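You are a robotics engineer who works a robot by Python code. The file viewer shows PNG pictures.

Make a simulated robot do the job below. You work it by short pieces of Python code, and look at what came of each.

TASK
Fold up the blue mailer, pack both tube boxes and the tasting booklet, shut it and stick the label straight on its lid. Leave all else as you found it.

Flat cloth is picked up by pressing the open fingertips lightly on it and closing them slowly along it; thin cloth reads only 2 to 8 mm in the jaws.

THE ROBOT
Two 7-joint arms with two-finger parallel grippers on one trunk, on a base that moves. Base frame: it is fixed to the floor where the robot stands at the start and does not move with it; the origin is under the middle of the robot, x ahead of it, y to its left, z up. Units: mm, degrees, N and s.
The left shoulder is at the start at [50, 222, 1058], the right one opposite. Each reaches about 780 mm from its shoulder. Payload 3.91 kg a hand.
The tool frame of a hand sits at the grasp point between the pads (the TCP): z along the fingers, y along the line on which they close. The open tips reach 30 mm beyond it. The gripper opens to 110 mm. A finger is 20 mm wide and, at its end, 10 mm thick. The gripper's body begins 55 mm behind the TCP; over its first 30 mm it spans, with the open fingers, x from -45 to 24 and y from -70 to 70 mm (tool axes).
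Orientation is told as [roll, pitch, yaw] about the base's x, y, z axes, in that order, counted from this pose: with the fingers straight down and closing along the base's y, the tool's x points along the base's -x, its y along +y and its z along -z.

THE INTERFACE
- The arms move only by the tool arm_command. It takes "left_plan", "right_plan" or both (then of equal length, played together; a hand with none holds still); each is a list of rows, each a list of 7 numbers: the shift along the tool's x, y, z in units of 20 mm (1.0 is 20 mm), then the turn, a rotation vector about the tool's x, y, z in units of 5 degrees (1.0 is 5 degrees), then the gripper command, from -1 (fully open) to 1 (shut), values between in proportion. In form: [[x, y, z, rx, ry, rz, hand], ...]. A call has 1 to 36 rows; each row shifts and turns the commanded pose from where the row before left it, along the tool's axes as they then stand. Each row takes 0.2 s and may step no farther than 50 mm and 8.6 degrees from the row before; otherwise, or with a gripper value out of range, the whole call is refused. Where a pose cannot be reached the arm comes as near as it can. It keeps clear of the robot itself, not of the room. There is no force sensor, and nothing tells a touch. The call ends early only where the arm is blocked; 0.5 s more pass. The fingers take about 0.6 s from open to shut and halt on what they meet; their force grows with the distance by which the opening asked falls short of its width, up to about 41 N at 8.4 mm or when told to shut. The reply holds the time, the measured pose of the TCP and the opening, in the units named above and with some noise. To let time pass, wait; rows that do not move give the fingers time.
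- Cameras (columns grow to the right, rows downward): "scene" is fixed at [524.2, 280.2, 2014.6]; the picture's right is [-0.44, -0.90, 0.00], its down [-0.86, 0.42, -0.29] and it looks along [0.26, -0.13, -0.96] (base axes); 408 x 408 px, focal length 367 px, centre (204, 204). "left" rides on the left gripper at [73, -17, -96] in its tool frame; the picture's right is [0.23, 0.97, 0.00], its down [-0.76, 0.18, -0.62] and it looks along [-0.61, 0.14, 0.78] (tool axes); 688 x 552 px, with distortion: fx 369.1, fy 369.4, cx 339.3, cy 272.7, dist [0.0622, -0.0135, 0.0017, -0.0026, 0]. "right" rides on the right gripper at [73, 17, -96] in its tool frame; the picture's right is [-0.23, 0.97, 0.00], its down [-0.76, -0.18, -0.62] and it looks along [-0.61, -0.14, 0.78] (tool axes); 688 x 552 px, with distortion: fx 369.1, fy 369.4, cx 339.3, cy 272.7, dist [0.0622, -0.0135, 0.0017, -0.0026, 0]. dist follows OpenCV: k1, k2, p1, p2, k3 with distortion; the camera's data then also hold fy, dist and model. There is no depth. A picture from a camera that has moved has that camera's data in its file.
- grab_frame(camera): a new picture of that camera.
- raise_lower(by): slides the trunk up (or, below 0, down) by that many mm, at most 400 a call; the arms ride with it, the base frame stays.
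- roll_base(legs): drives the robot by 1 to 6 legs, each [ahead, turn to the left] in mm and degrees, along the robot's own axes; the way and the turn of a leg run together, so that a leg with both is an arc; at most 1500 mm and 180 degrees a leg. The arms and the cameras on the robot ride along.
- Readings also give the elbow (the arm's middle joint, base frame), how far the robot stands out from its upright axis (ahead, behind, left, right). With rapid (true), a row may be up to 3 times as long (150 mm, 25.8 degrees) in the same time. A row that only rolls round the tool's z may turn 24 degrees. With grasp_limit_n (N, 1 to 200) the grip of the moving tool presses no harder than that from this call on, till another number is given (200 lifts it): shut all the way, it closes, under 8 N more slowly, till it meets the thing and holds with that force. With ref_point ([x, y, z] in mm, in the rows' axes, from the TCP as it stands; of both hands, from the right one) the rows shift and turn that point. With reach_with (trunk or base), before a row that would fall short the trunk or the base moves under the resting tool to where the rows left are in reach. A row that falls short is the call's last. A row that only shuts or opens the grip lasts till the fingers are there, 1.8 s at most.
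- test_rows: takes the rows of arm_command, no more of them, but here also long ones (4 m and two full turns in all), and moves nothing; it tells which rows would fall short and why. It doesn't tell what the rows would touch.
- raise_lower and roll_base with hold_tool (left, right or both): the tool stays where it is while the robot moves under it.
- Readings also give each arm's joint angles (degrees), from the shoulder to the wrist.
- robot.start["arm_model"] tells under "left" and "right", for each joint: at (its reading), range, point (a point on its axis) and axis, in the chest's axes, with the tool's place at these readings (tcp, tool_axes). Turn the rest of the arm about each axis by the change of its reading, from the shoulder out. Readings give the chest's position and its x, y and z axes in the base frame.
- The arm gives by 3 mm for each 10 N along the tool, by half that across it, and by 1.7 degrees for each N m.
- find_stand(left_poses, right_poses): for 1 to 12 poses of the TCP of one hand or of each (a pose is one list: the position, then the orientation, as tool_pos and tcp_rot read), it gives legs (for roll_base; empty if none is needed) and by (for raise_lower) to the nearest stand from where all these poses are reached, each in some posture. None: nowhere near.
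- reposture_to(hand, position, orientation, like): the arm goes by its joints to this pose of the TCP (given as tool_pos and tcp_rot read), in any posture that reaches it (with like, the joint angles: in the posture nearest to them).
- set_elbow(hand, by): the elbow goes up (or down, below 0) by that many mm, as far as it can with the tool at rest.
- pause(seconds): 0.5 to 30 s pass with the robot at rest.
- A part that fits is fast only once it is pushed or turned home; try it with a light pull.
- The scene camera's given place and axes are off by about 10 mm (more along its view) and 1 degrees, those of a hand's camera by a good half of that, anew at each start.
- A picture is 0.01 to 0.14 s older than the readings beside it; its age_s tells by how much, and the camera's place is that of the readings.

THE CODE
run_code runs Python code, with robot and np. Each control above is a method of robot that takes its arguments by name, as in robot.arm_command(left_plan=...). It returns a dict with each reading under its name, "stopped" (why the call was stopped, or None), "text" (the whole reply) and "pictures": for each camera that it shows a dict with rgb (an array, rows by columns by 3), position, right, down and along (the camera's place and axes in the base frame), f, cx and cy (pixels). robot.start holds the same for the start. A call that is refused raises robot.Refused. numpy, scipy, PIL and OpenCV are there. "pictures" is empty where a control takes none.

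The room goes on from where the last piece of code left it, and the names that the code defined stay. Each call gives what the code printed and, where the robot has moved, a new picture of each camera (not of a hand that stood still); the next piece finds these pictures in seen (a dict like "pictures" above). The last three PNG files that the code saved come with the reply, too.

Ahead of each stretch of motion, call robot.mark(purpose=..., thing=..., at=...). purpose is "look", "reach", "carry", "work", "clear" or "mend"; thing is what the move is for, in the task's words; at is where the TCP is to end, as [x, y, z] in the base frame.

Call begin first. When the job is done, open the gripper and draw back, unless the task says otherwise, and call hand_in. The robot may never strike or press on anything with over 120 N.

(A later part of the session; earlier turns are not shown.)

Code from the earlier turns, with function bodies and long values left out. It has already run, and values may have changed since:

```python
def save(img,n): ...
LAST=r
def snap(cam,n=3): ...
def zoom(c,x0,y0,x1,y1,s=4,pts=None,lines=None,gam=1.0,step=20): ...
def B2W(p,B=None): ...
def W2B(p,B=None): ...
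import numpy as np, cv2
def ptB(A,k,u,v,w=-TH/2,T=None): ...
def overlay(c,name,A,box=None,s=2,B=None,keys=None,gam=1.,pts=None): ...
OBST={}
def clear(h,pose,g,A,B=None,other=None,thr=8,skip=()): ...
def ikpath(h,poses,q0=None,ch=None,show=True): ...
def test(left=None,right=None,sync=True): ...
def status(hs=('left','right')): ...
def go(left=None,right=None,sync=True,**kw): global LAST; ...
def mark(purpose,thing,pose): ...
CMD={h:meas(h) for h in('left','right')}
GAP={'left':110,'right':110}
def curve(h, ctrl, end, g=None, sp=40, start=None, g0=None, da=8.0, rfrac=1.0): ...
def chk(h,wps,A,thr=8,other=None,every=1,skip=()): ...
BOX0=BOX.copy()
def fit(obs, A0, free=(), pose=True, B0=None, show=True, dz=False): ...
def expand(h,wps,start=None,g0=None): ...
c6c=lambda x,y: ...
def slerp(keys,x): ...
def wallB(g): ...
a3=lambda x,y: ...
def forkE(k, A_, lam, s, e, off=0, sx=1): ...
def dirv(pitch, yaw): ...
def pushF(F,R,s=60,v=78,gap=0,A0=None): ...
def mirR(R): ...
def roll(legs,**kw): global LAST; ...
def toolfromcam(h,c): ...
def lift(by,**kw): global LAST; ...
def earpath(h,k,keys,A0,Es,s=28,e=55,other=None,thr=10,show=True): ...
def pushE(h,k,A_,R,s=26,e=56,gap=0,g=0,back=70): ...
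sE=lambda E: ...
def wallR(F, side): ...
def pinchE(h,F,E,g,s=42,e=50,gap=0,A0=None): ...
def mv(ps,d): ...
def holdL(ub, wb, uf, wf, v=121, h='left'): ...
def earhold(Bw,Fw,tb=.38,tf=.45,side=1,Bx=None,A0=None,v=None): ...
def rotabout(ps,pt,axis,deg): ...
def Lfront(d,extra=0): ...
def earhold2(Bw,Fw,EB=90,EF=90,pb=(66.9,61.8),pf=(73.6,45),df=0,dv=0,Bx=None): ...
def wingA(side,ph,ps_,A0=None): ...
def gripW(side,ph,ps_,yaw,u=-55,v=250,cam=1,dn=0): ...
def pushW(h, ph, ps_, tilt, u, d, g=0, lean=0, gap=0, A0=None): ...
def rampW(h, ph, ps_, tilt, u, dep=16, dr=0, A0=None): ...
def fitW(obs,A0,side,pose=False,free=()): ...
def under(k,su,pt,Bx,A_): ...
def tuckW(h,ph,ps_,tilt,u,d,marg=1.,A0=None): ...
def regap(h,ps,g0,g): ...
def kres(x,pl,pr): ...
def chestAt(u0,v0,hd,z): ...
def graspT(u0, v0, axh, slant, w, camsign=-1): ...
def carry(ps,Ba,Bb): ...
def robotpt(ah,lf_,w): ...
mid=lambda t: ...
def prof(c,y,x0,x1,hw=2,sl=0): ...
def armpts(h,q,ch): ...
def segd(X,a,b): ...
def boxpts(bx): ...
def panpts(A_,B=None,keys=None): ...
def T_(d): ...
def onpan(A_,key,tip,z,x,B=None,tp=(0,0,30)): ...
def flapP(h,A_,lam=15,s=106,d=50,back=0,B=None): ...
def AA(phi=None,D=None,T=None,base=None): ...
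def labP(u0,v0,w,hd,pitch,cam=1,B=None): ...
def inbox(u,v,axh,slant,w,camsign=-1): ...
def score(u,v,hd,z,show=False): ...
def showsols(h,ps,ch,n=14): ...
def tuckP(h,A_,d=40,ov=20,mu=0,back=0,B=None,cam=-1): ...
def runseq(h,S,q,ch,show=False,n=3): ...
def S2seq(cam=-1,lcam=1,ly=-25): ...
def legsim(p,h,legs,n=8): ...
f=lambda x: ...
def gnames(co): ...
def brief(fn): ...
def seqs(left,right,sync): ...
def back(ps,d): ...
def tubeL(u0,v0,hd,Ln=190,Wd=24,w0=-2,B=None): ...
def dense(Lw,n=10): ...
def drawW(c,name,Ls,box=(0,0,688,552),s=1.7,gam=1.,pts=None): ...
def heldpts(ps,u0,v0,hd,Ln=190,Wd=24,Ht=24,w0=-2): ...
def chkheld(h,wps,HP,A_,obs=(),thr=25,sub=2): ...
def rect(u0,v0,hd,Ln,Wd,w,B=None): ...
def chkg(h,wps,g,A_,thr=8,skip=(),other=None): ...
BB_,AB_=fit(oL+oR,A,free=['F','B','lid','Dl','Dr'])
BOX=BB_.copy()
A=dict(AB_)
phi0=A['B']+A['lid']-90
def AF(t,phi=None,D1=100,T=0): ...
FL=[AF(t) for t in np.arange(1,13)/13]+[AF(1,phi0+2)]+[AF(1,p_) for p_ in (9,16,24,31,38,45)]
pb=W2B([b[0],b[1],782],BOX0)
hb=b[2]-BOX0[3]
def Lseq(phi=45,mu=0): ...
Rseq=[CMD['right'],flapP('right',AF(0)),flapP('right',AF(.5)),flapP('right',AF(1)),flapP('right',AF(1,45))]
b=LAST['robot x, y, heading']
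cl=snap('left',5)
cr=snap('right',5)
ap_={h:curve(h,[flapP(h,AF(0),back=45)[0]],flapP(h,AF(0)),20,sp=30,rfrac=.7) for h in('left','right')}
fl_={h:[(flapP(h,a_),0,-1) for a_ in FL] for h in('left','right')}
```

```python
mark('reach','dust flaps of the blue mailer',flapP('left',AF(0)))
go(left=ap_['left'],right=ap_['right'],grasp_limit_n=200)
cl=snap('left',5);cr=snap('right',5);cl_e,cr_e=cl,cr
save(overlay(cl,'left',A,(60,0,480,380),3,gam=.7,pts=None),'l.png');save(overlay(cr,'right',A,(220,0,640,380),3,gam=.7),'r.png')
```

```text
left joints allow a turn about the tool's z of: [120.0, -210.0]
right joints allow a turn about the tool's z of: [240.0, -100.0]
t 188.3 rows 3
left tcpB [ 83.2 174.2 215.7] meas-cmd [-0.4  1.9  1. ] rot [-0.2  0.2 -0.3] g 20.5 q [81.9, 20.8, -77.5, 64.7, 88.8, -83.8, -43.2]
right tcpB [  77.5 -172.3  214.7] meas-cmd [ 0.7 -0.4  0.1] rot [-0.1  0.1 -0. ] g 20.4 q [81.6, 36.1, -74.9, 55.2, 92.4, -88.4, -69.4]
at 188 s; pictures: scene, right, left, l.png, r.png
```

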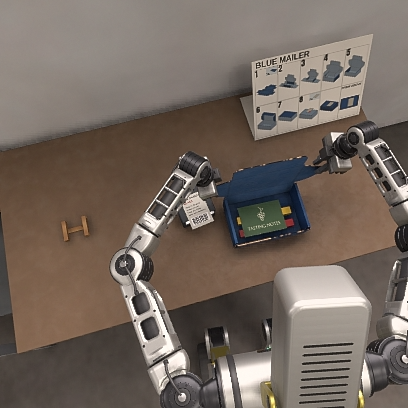

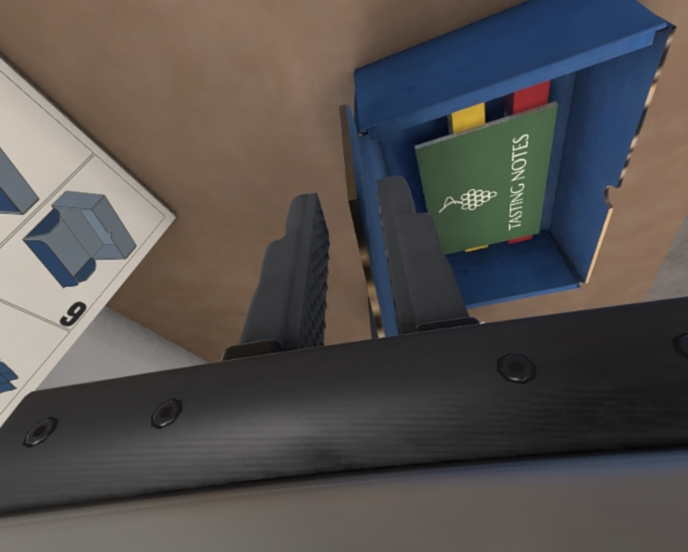

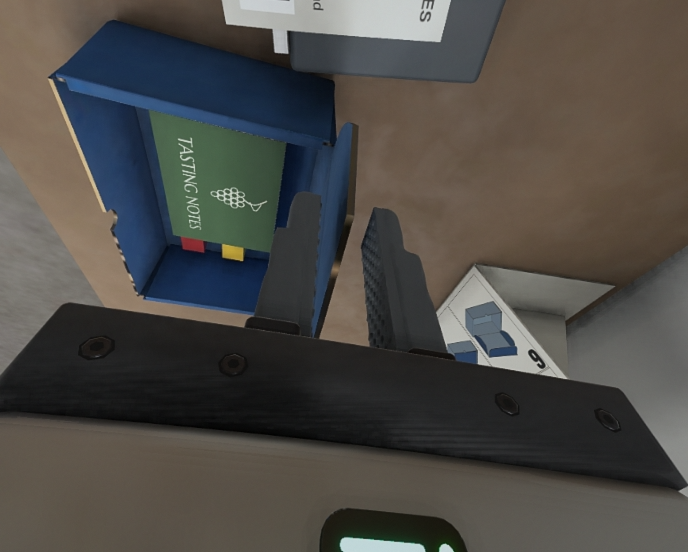

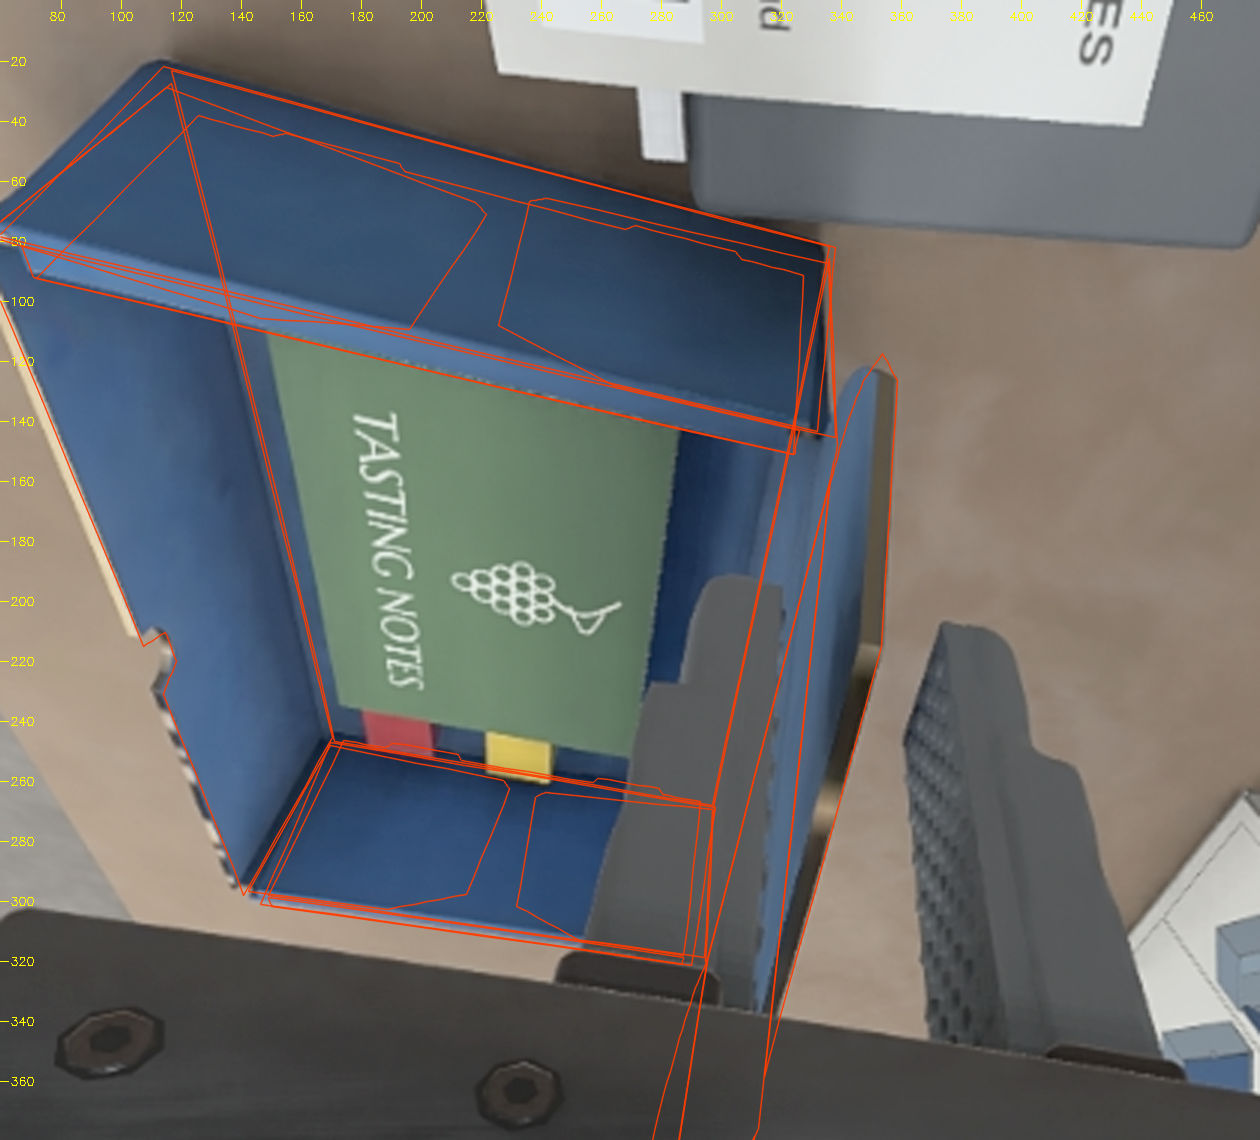

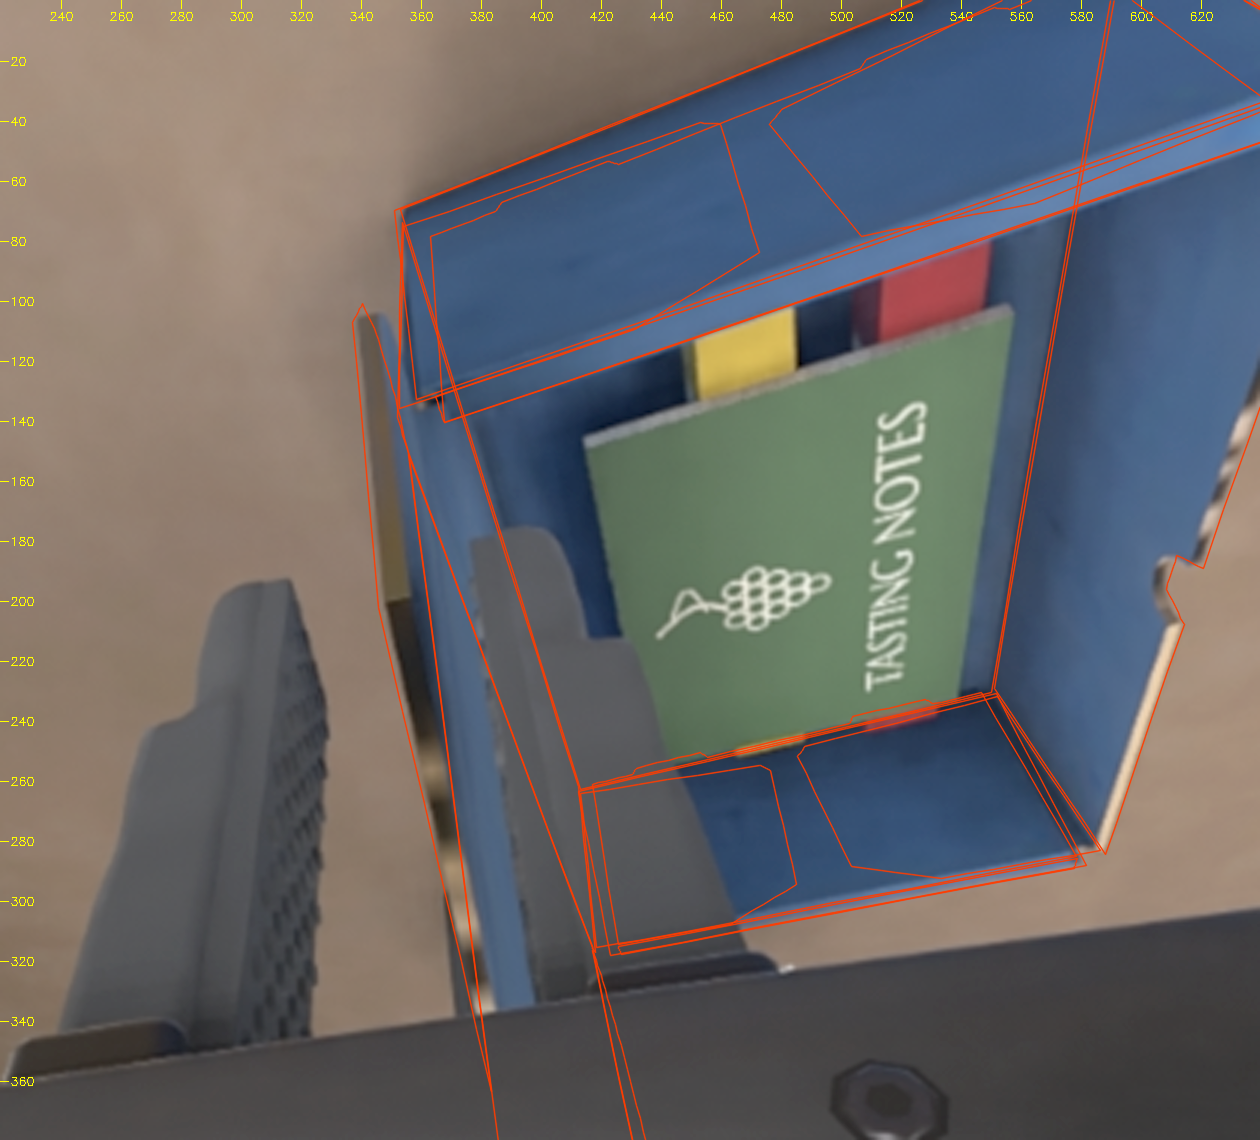

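```python
mark('work','dust flaps of the blue mailer',flapP('left',AF(1)))
go(left=[(None,0,-1)],right=[(None,0,-1)],grasp_limit_n=11)
if max(LAST['left_grip_width'],LAST['right_grip_width'])<3.5:
    go(left=fl_['left'][:13],right=fl_['right'][:13])
    cl=snap('left',5);cr=snap('right',5);cs=snap('scene',6)
    save(overlay(cl,'left',FL[12],(0,0,688,400),2,gam=.7),'l.png');save(overlay(cr,'right',FL[12],(0,0,688,400),2,gam=.7),'r.png');save(overlay(cs,'scene',FL[12],(190,130,350,270),6),'s.png')
```

```text
left joints allow a turn about the tool's z of: [120.0, -210.0]
right joints allow a turn about the tool's z of: [240.0, -100.0]
t 189.7 rows 1
left tcpB [ 83.1 174.4 215.7] meas-cmd [-0.5  2.1  1. ] rot [-0.2  0.2 -0.3] g 2.1 q [81.9, 20.8, -77.5, 64.7, 88.9, -83.8, -43.2]
right tcpB [  76.9 -170.9  214. ] meas-cmd [ 0.2  1.  -0.6] rot [-0.1  0.1  0.1] g 1.9 q [81.5, 36.3, -74.9, 55.5, 92.4, -88.5, -69.4]
left joints allow a turn about the tool's z of: [260.0, -110.0]
right joints allow a turn about the tool's z of: [120.0, -230.0]
t 192.9 rows 13
left tcpB [ 21.2 106.  211.9] meas-cmd [-0.5  1.   0.1] rot [ 0.2 -0.3 -0.2] g 2.1 q [83.1, 11.8, -83.9, 84.7, 64.9, -92.2, 85.5]
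right tcpB [  22.3 -105.1  210.9] meas-cmd [ 0.6 -0.2 -0.9] rot [-0.  -0.1  0.4] g 2.5 q [79.8, 43.8, -79.3, 97.5, 68.3, -84.6, 58.3]
at 193 s; pictures: scene, right, left, l.png, r.png, s.png
```

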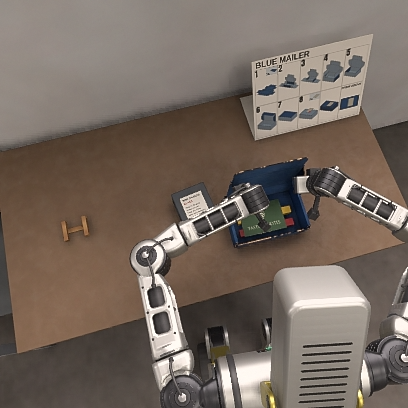

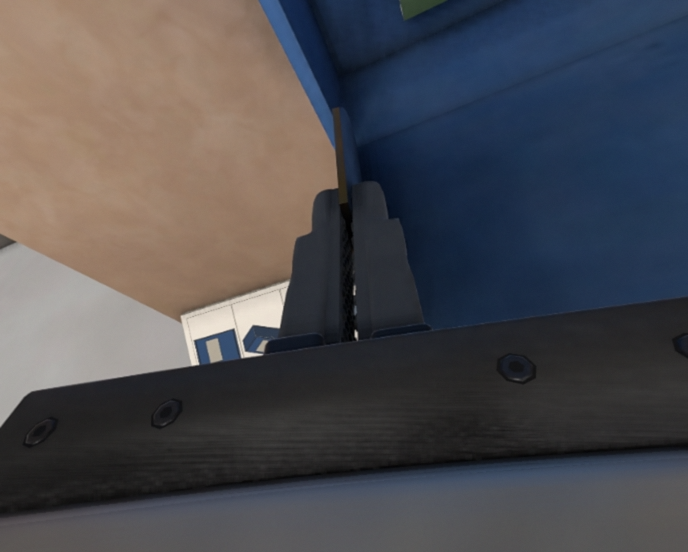

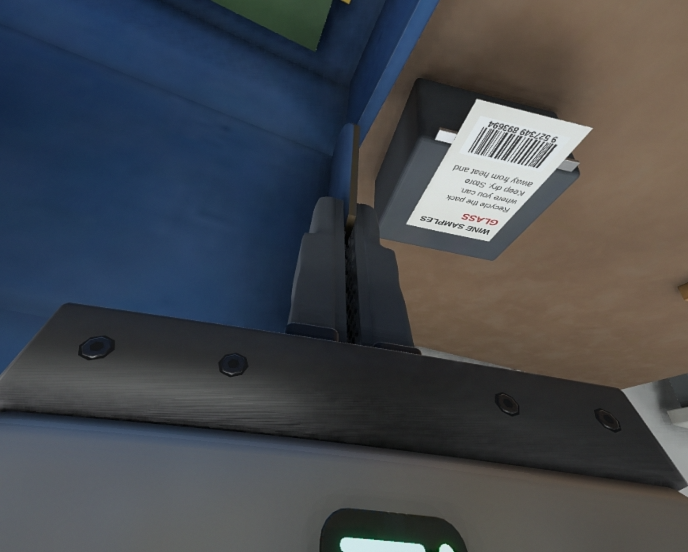

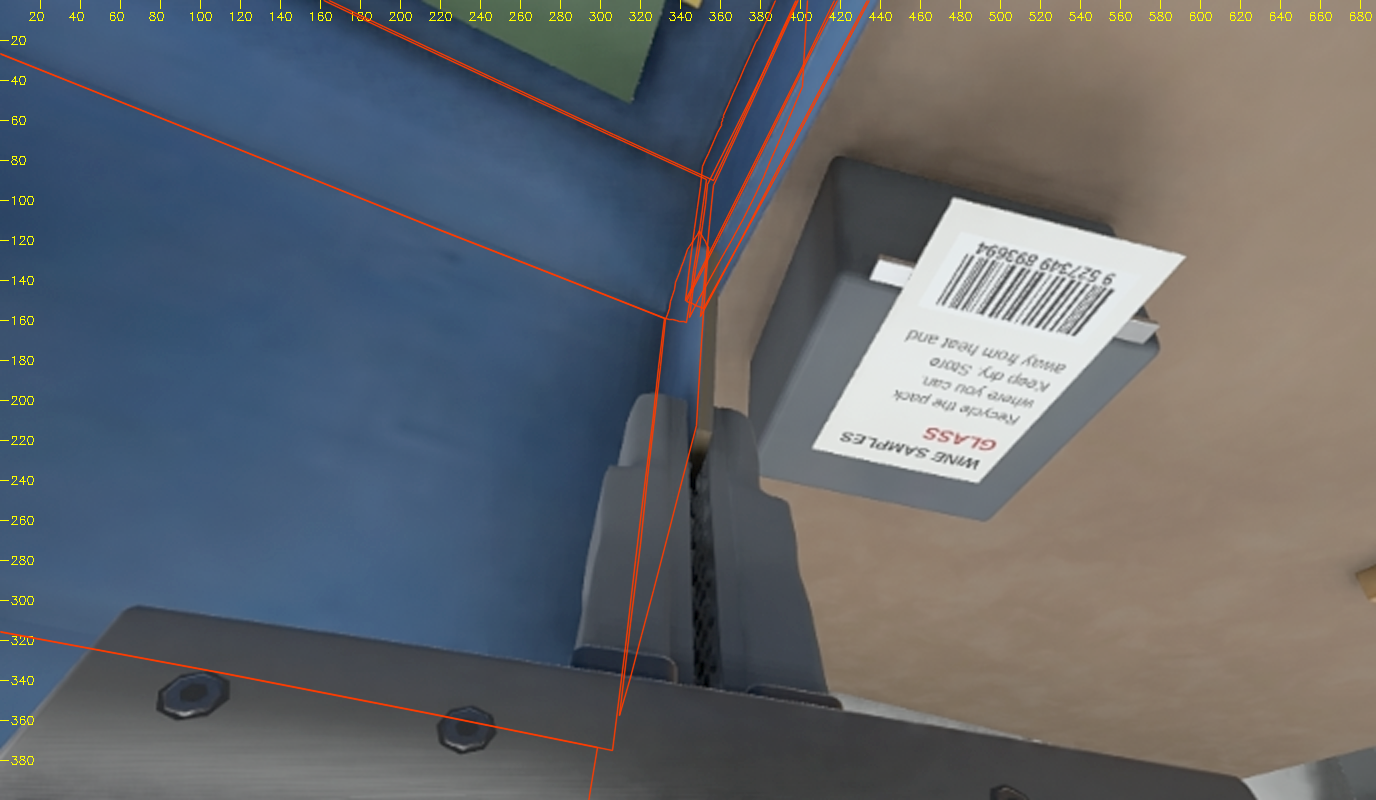

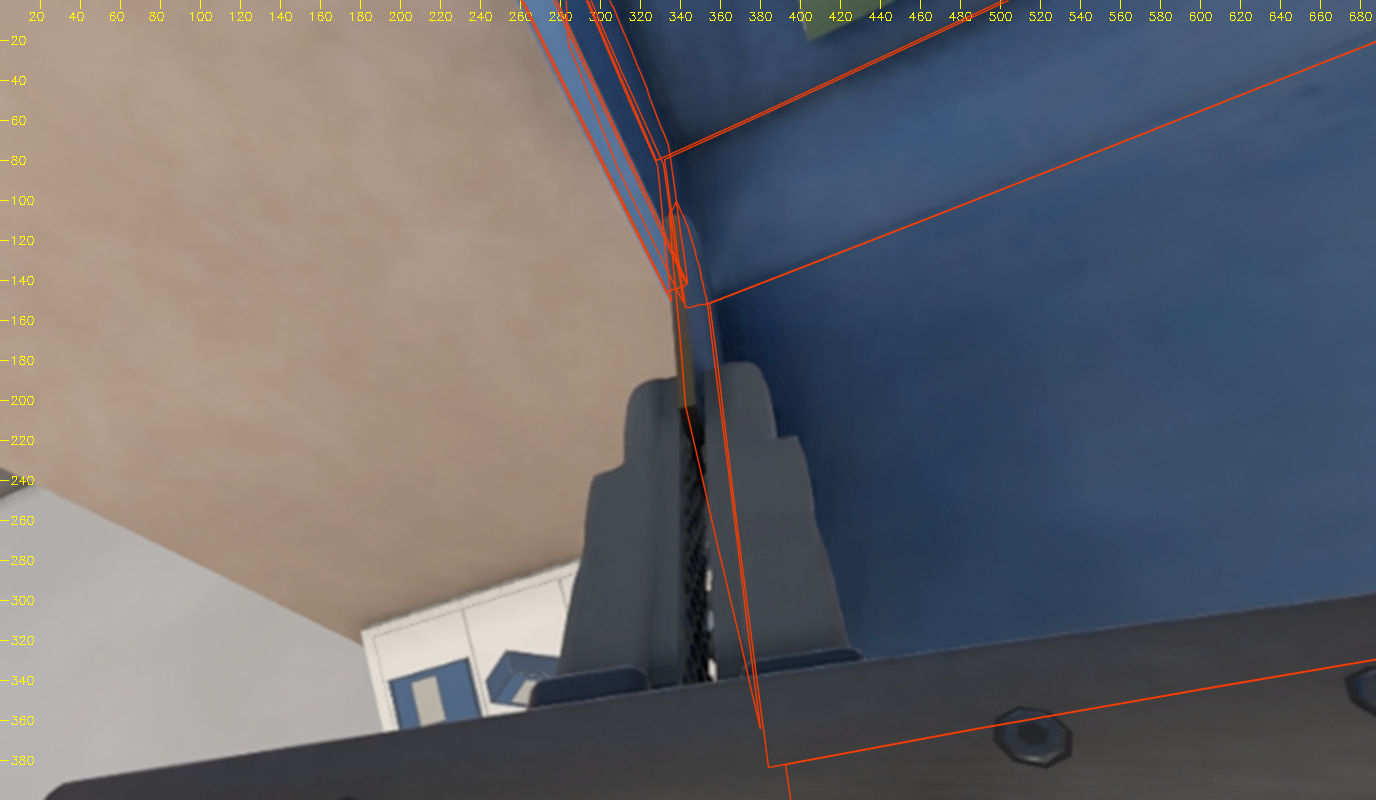

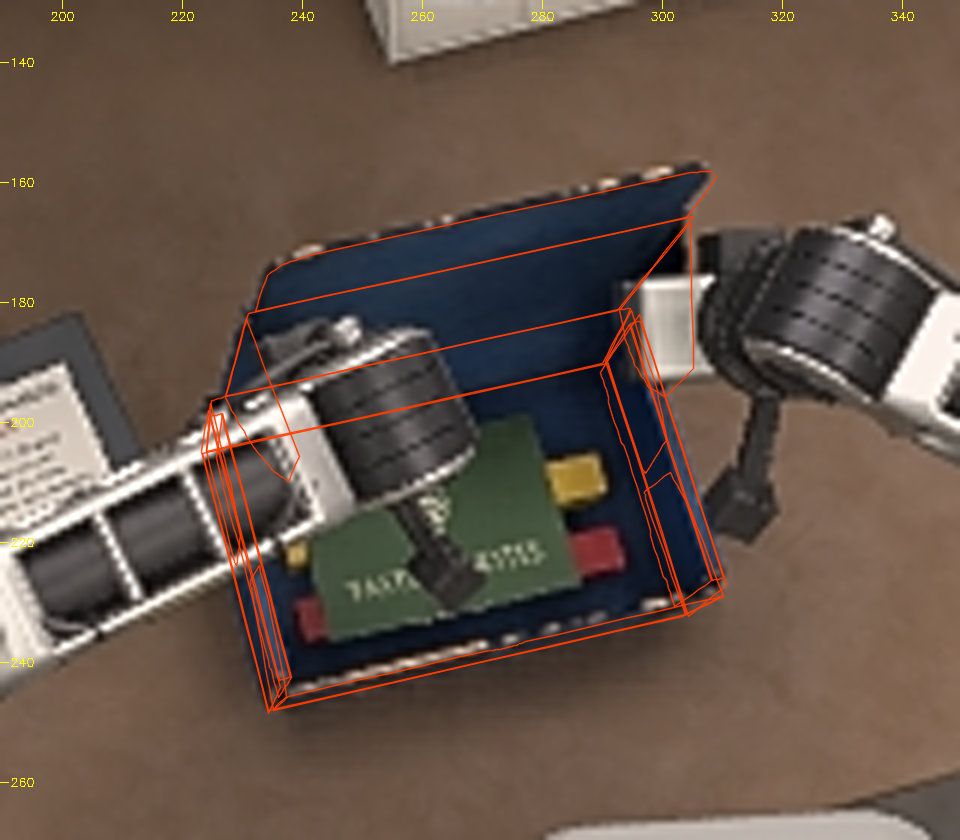

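```python
cl_lab6=cl
mark('work','lid of the blue mailer',flapP('left',FL[-1]))
go(left=fl_['left'][13:],right=fl_['right'][13:])
cl=snap('left',5);cr=snap('right',5);cs=snap('scene',6);cl_f,cr_f=cl,cr
save(overlay(cl,'left',FL[-1],(0,0,688,400),2,gam=.6),'l.png');save(overlay(cr,'right',FL[-1],(0,0,688,400),2,gam=.6),'r.png');save(overlay(cs,'scene',FL[-1],(190,130,350,270),6),'s.png')
```

```text
left joints allow a turn about the tool's z of: [340.0, -110.0]
right joints allow a turn about the tool's z of: [160.0, -310.0]
t 194.4 rows 6
left tcpB [-51.9 106.7 136.6] meas-cmd [-1.4  1.8  1.7] rot [ 0.2 -0.5  0. ] g 1.7 q [73.4, 8.9, -111.9, 108.7, 11.5, -101.4, 124.8]
right tcpB [ -50.  -105.2  136.1] meas-cmd [ 0.5 -0.3  1.2] rot [-0.2 -0.3  0.1] g 2.5 q [52.3, 59.4, -89.9, 126.5, -8.4, -66.0, 100.4]
at 194 s; pictures: scene, right, left, l.png, r.png, s.png
```

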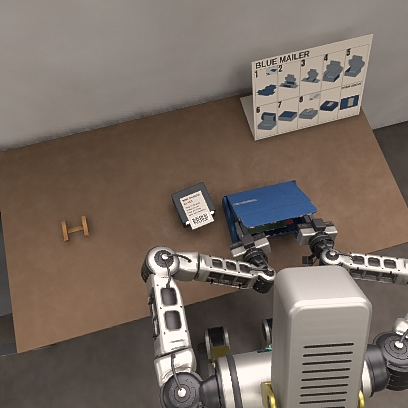

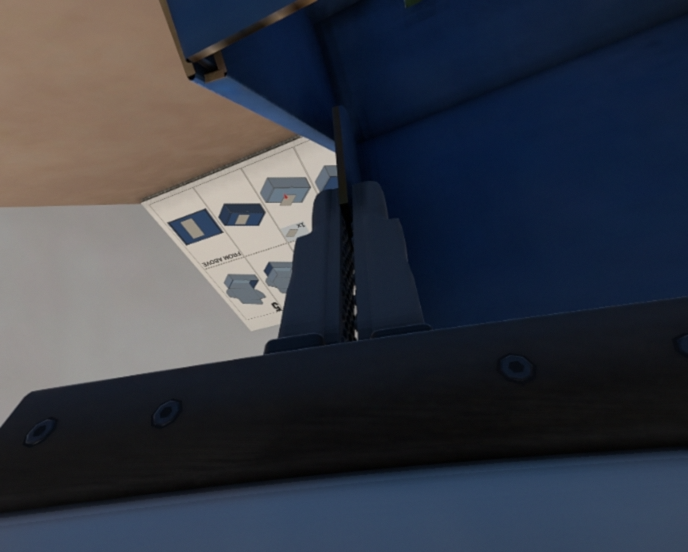

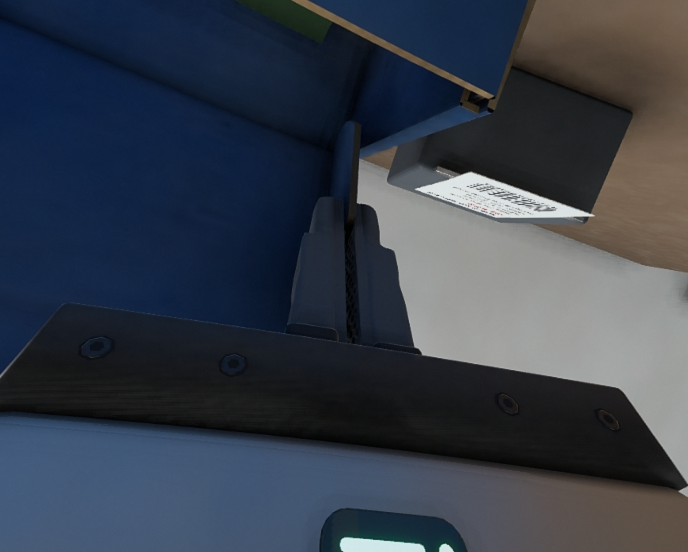

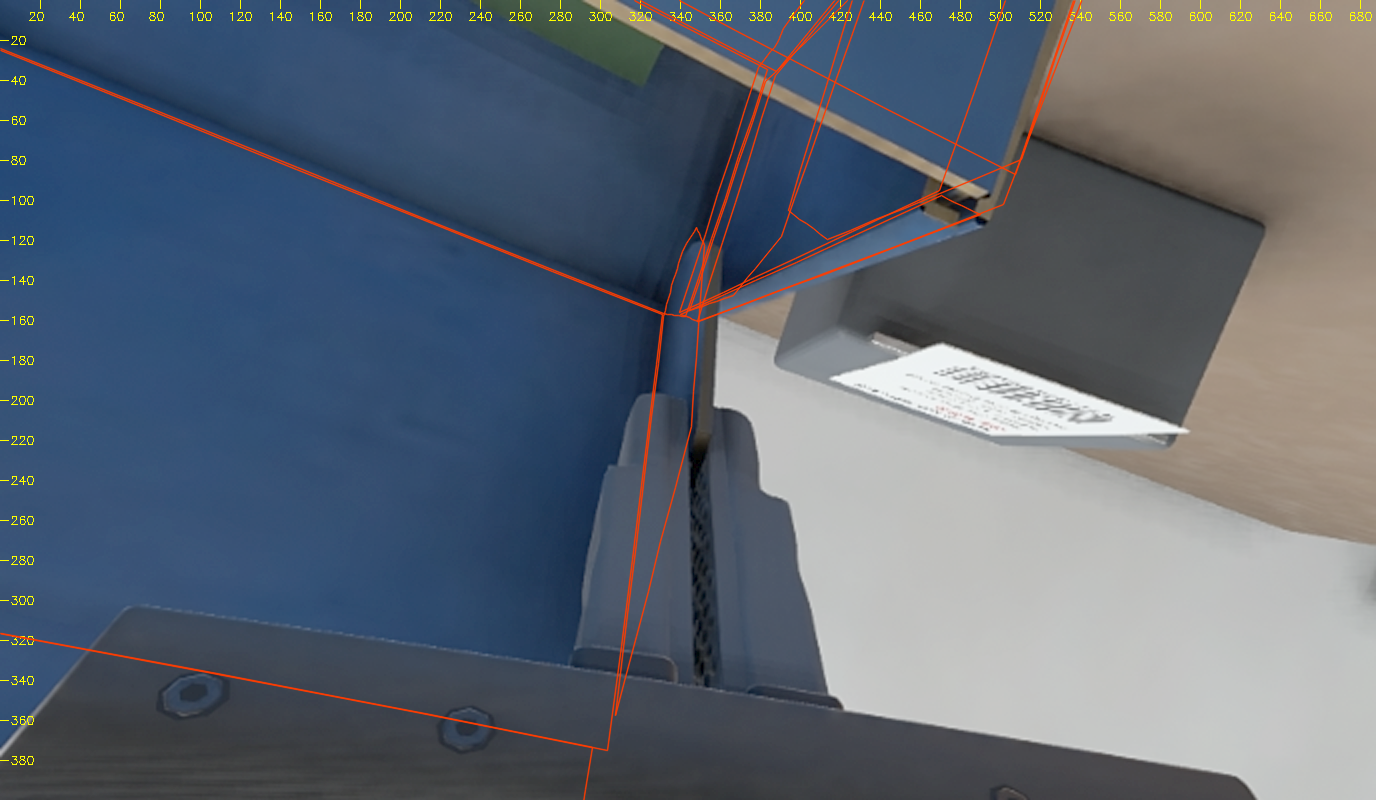

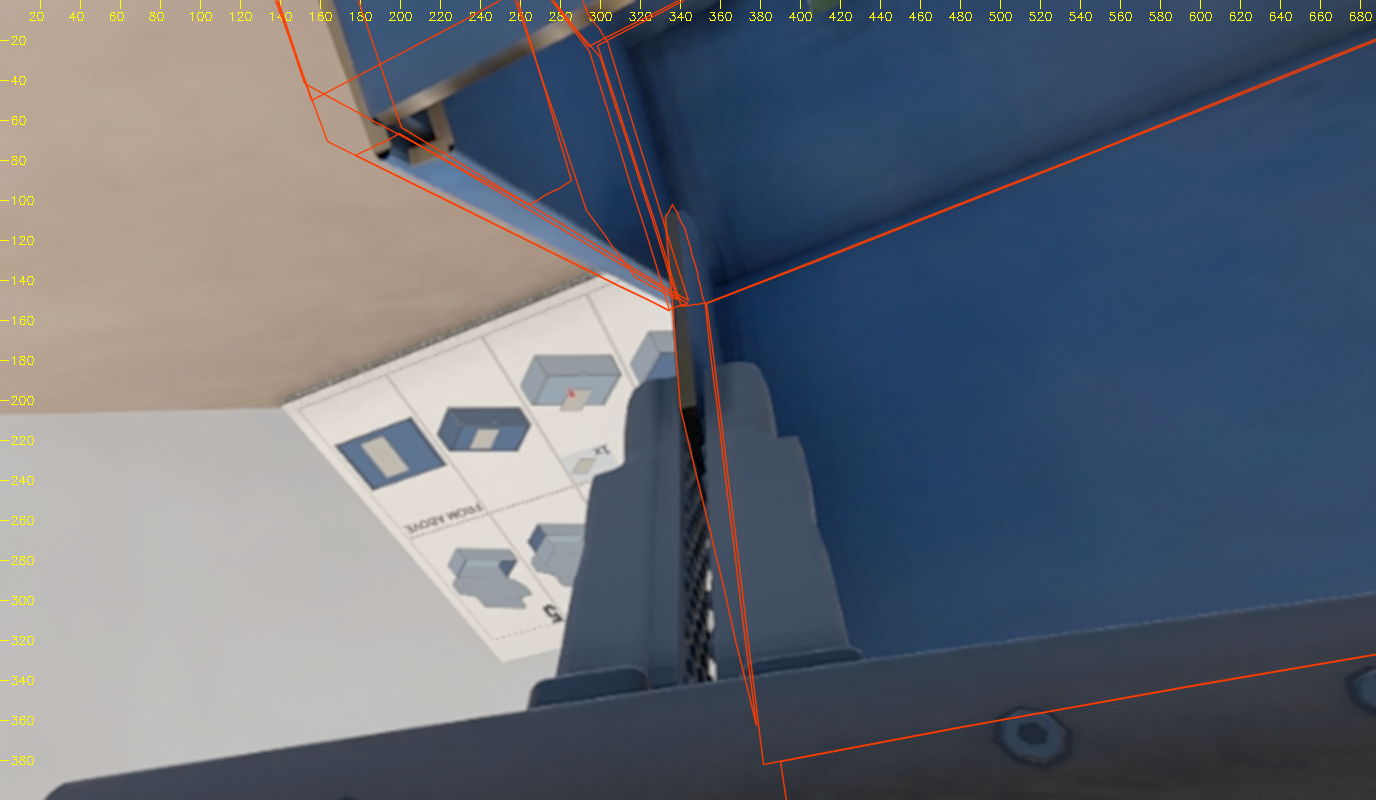

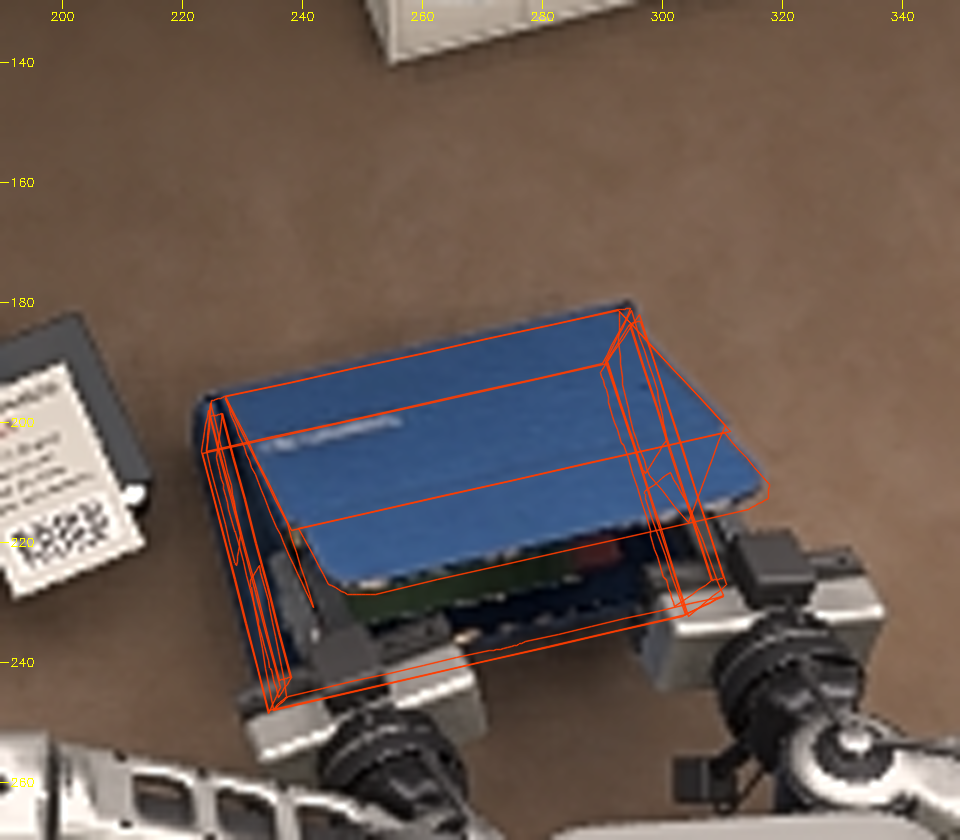

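```python
cl_lab7=cl_f
save(np.vstack([zoom(cl_f,290,0,560,180,5,gam=.5,step=10)]),'l.png');save(zoom(cr_f,140,0,410,180,5,gam=.5,step=10),'r.png');save(zoom(cs,205,165,330,260,10,gam=.7,step=5),'s.png')
```

```text
at 194 s; pictures: l.png, r.png, s.png
```

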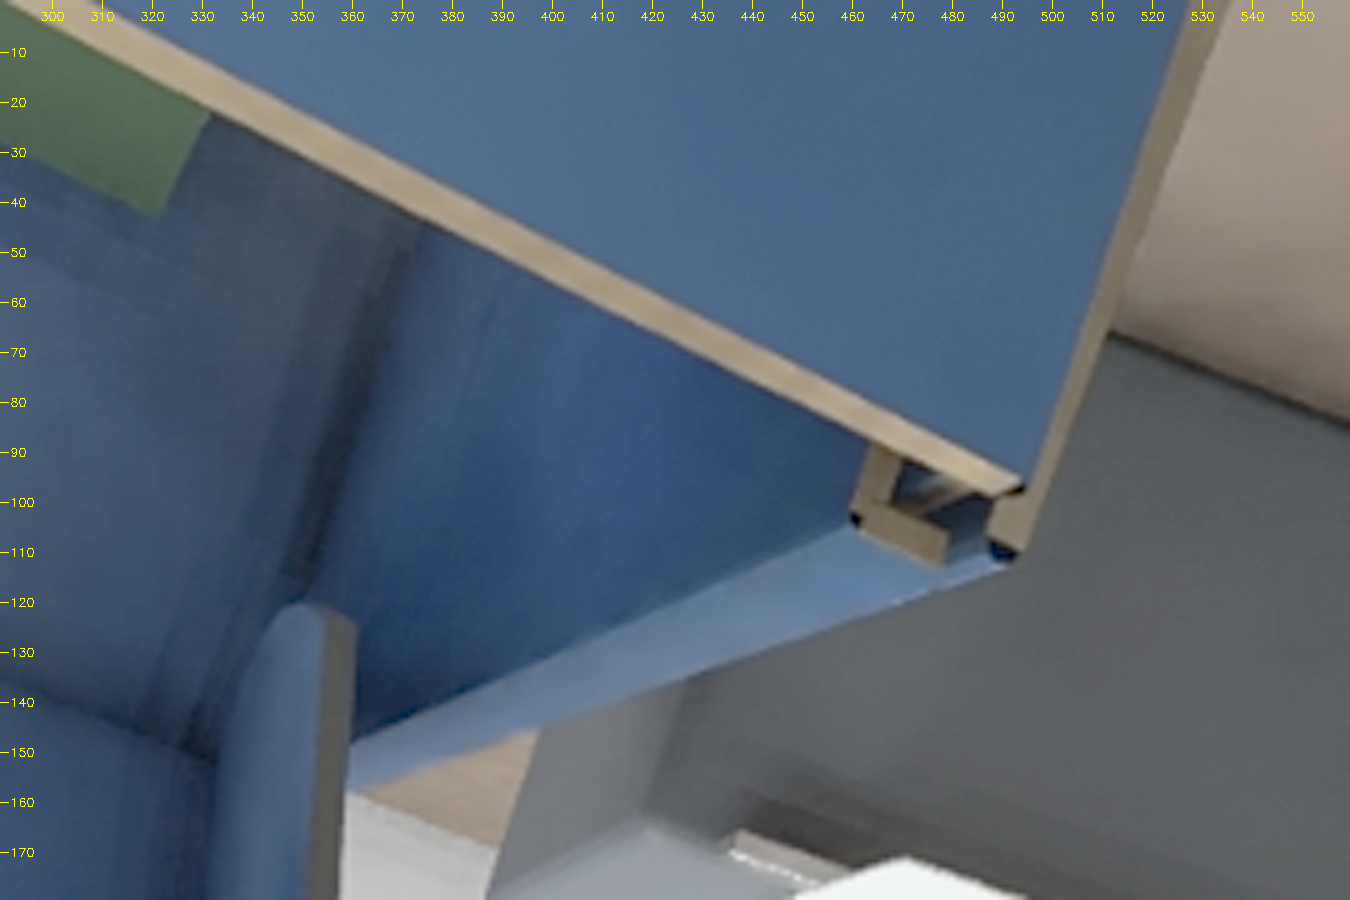

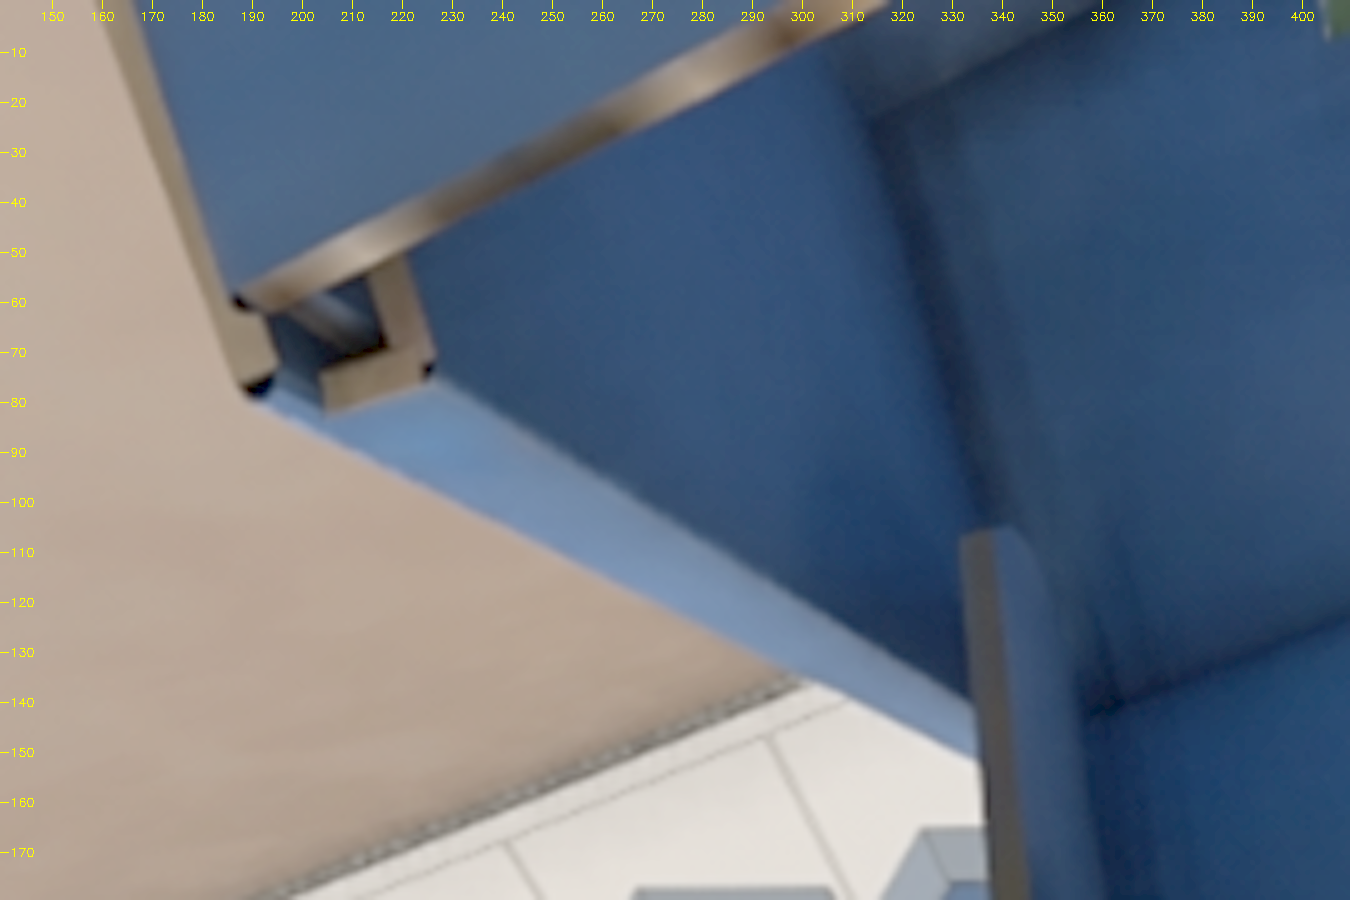

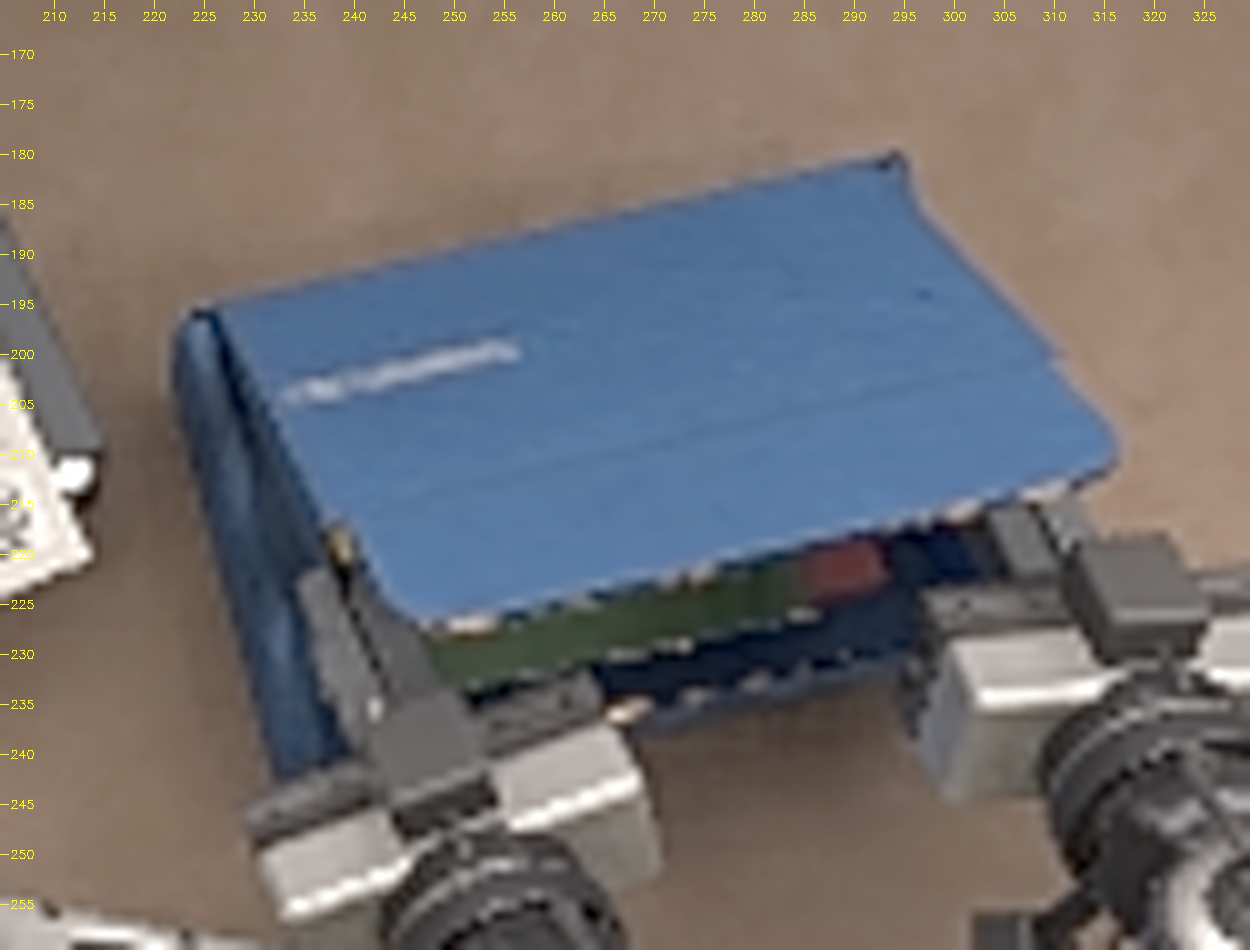

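```python
oL=[('left',cl_f,*o) for o in [('F',-157.7,122.6,(491.5,97)),('Sl',-76.5,211,(460.5,103.5),-1.5),('Ol',-80.4,204.7,(490.5,110),-1.5),('lid',159.5,114.5,(331,152),0),('Dl',281.5,184,(352,216)),('Dl',228,184,(357.5,123))]]
oR=[('right',cr_f,*o) for o in [('F',-157.7,-122.6,(189,59.5)),('Sr',-76.5,-211,(225.5,73.5),-1.5),('Or',-80.4,-204.7,(191,77),-1.5),('base',79,-118,(314,23),0),('lid',159.5,-114.5,(357,143),0),('Dr',281.5,-184,(343,203.5)),('Dr',228,-184,(335,106.5))]]
oS=[('scene',cs,*o) for o in [('T',385,92,(247.5,227.3)),('T',385,-92,(312.3,213)),('B',157.7,-122.6,(294.5,180.2)),('B',157.7,122.6,(224.5,195.9)),('F',-157.7,0,(267.5,236.5))]]
Bn,An=fit(oL+oR+oS[:4],FL[-1],free=['F','B','lid','Dl','Dr','T'])
Bn2,An2=fit(oL+oR,FL[-1],free=['F','B','lid','Dl','Dr'])
for B_,A_ in((BOX,FL[-1]),(Bn,An),(Bn2,An2)):
    print([W2B(B2W(ptB(A_,*k),B_)).round(1).tolist() for k in(('lid',159.5,0),('lid',313,111),('T',351,111),('F',-157.7,50))])
```

```text
box [736.46 -41.42 782.   -12.05] shift in box frame [7.6 2.1 0. ] {'B': 90.4, 'lid': 44.6, 'Dr': 98.2, 'EBr': 90.0, 'EBl': 89.2, 'F': 85.1, 'EFl': 93.6, 'EFr': 93.0, 'Or': 90.0, 'Sr': 90.0, 'Ir': 90.0, 'Ol': 90.0, 'Sl': 90.0, 'Il': 90.0, 'Dl': 98.6, 'T': -4.4} res [2.3 5.6 2.4 5.2 0.6 2.4 1.  2.1 1.1 1.7 6.5 1.2 1.2 7.1 2.3 1.7 1.1]
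box [736.44 -41.43 782.   -11.95] shift in box frame [7.6 2.1 0. ] {'B': 92.7, 'lid': 42.3, 'Dr': 98.8, 'EBr': 90.0, 'EBl': 89.2, 'F': 85.0, 'EFl': 93.6, 'EFr': 93.0, 'Or': 90.0, 'Sr': 90.0, 'Ir': 90.0, 'Ol': 90.0, 'Sl': 90.0, 'Il': 90.0, 'Dl': 99.2, 'T': 0.0} res [1.8 5.2 1.9 4.6 0.3 1.  1.6 2.6 1.6 1.5 5.8 0.5 0.4]
[[85.6, 0.0, 80.1], [-22.9, 111.0, 188.7], [-49.8, 111.0, 215.5], [-86.0, 50.0, 77.9]]
[[86.3, 2.1, 80.4], [-22.4, 113.1, 188.7], [-47.1, 113.1, 217.5], [-78.7, 52.1, 77.9]]
[[83.2, 2.2, 80.3], [-25.4, 113.1, 189.0], [-52.2, 113.0, 215.9], [-78.8, 52.0, 77.9]]
at 194 s; pictures: none, as the robot has not moved
```

```python
BOX=Bn.copy();BOX[3]=-12.0;BT=BOX.copy();A=dict(An);A.update(B=91.3,lid=43.7,T=-2,Dl=98.5,Dr=98.5)
OBST['book']=B2W(boxpts([((-57,-70,24),(49,80,29))]));OBST['yel']=B2W(boxpts([((-7.5,-96,0),(16.5,94,24))]));OBST['red']=B2W(boxpts([((-53,-96,0),(-29,94,24))]))
A1=dict(A,Dl=89)
pT=tuckP('left',A1,d=37,ov=18);preT=tuckP('left',A1,d=37,ov=18,back=34)
w0=back(CMD['left'],34)
wpL=[(back(CMD['left'],12),12,-1),(w0,14,-1)]+curve('left',[B2W([-135,135,170]),B2W([-100,205,215])],preT,22,sp=40,start=w0,g0=14,da=8.3)
print(len(wpL));chk('left',wpL,A1,thr=14,other=(CMD['right'],2));test(left=wpL+[(pT,22,-2)])
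_=ikpath('left',[w[0] for w in wpL[::2]]+[pT])
```

```text
17
  left 0 {'f+:Dl': -4.4}
  left 1 {'f+:Dl': 10.7}
19 rows: every row is in reach
0 [  72.    9. -110.  110.   11. -103.  123.] 0.0 elbow [-146.  358.  313.]
1 [  66.   13. -108.  118.   -1. -107.  114.] 0.0 elbow [-157.  379.  289.]
2 [  59.   24. -107.  125.  -22.  -96.  100.] 0.0 elbow [-183.  435.  262.]
3 [  53.   36. -105.  130.  -37.  -78.   92.] 0.0 elbow [-218.  497.  258.]
4 [  51.   48. -102.  130.  -49.  -56.   91.] 0.0 elbow [-249.  548.  276.]
5 [ 49.  57. -96. 127. -66. -35. 101.] 0.0 elbow [-275.  580.  296.]
6 [  54.   60.  -94.  119. -106.  -23.  137.] 0.0 elbow [-275.  589.  315.]
7 [  81.   53. -121.  109. -126.  -36.  159.] 0.0 elbow [-222.  565.  374.]
8 [  94.   41. -136.   96. -132.  -51.  165.] 0.0 elbow [-178.  517.  415.]
9 [  93.   36. -134.   96. -127.  -48.  162.] 0.0 elbow [-165.  495.  412.]
at 194 s; pictures: scene
```

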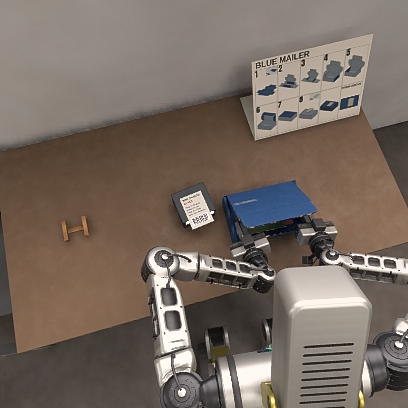

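```python
def AT(phi,T): return AA(phi,89,T)
def tuckrows(phi_a=45,T_a=-2,phi_b=57,T_b=103,n=15): return [AT(phi_a+(phi_b-phi_a)*(i/n)**1.3,T_a+(T_b-T_a)*i/n) for i in range(1,n+1)]
TR=tuckrows()+[AT(61,103),AT(66,103),AT(70.5,98)]
tw=[(tuckP('left',a_,d=37,ov=18),0,-1) for a_ in TR]
for a_,w_ in list(zip(TR,tw))[2::3]: print(round(a_['B']+a_['lid']-90),round(a_['T']),clear('left',w_[0],2.3,a_,thr=16,skip=('T',)))
test(left=wpL[1::2]+[(pT,22,-1)]+tw)
mark('reach','tuck flap of the blue mailer',pT)
go(left=[(None,12,-1)]+wpL,grasp_limit_n=200)
cl=snap('left',5);cr=snap('right',5);cs=snap('scene',6);cl_g=cl
save(overlay(cl,'left',A1,(0,0,688,400),2,gam=.6),'l.png');save(overlay(cr,'right',A1,(0,0,688,400),2,gam=.6),'r.png');save(overlay(cs,'scene',A1,(190,130,350,270),6),'s.png')
```

```text
46 19 {}
49 40 {}
51 61 {}
54 82 {'f-:Dl': 7.0}
57 103 {'f+:Dl': 11.0, 'f-:Dl': -0.3}
70 98 {'f+:F': 8.0, 'f+:EFl': 8.6, 'f+:Ol': 5.6, 'f+:Sl': 5.4, 'f+:Il': 5.9, 'f+:Dl': 13.2, 'f-:F': 11.3, 'f-:EFl': 5.0, 'f-:Ol': 2.4, 'f-:Sl': 2.0, 'f-:Il': 2.8, 'f-:Dl': 2.1, 'body:label': 15.5}
34 rows: every row is in reach
left joints allow a turn about the tool's z of: [360.0, -10.0]
t 198.7 rows 18
left tcpB [-56.2 158.4 217.2] meas-cmd [0.  1.4 1.3] rot [0.1 0.  0. ] g 21.3 q [95.7, 40.5, -138.0, 97.4, -131.0, -51.7, 164.3]
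at 199 s; pictures: scene, left, l.png, r.png, s.png
```

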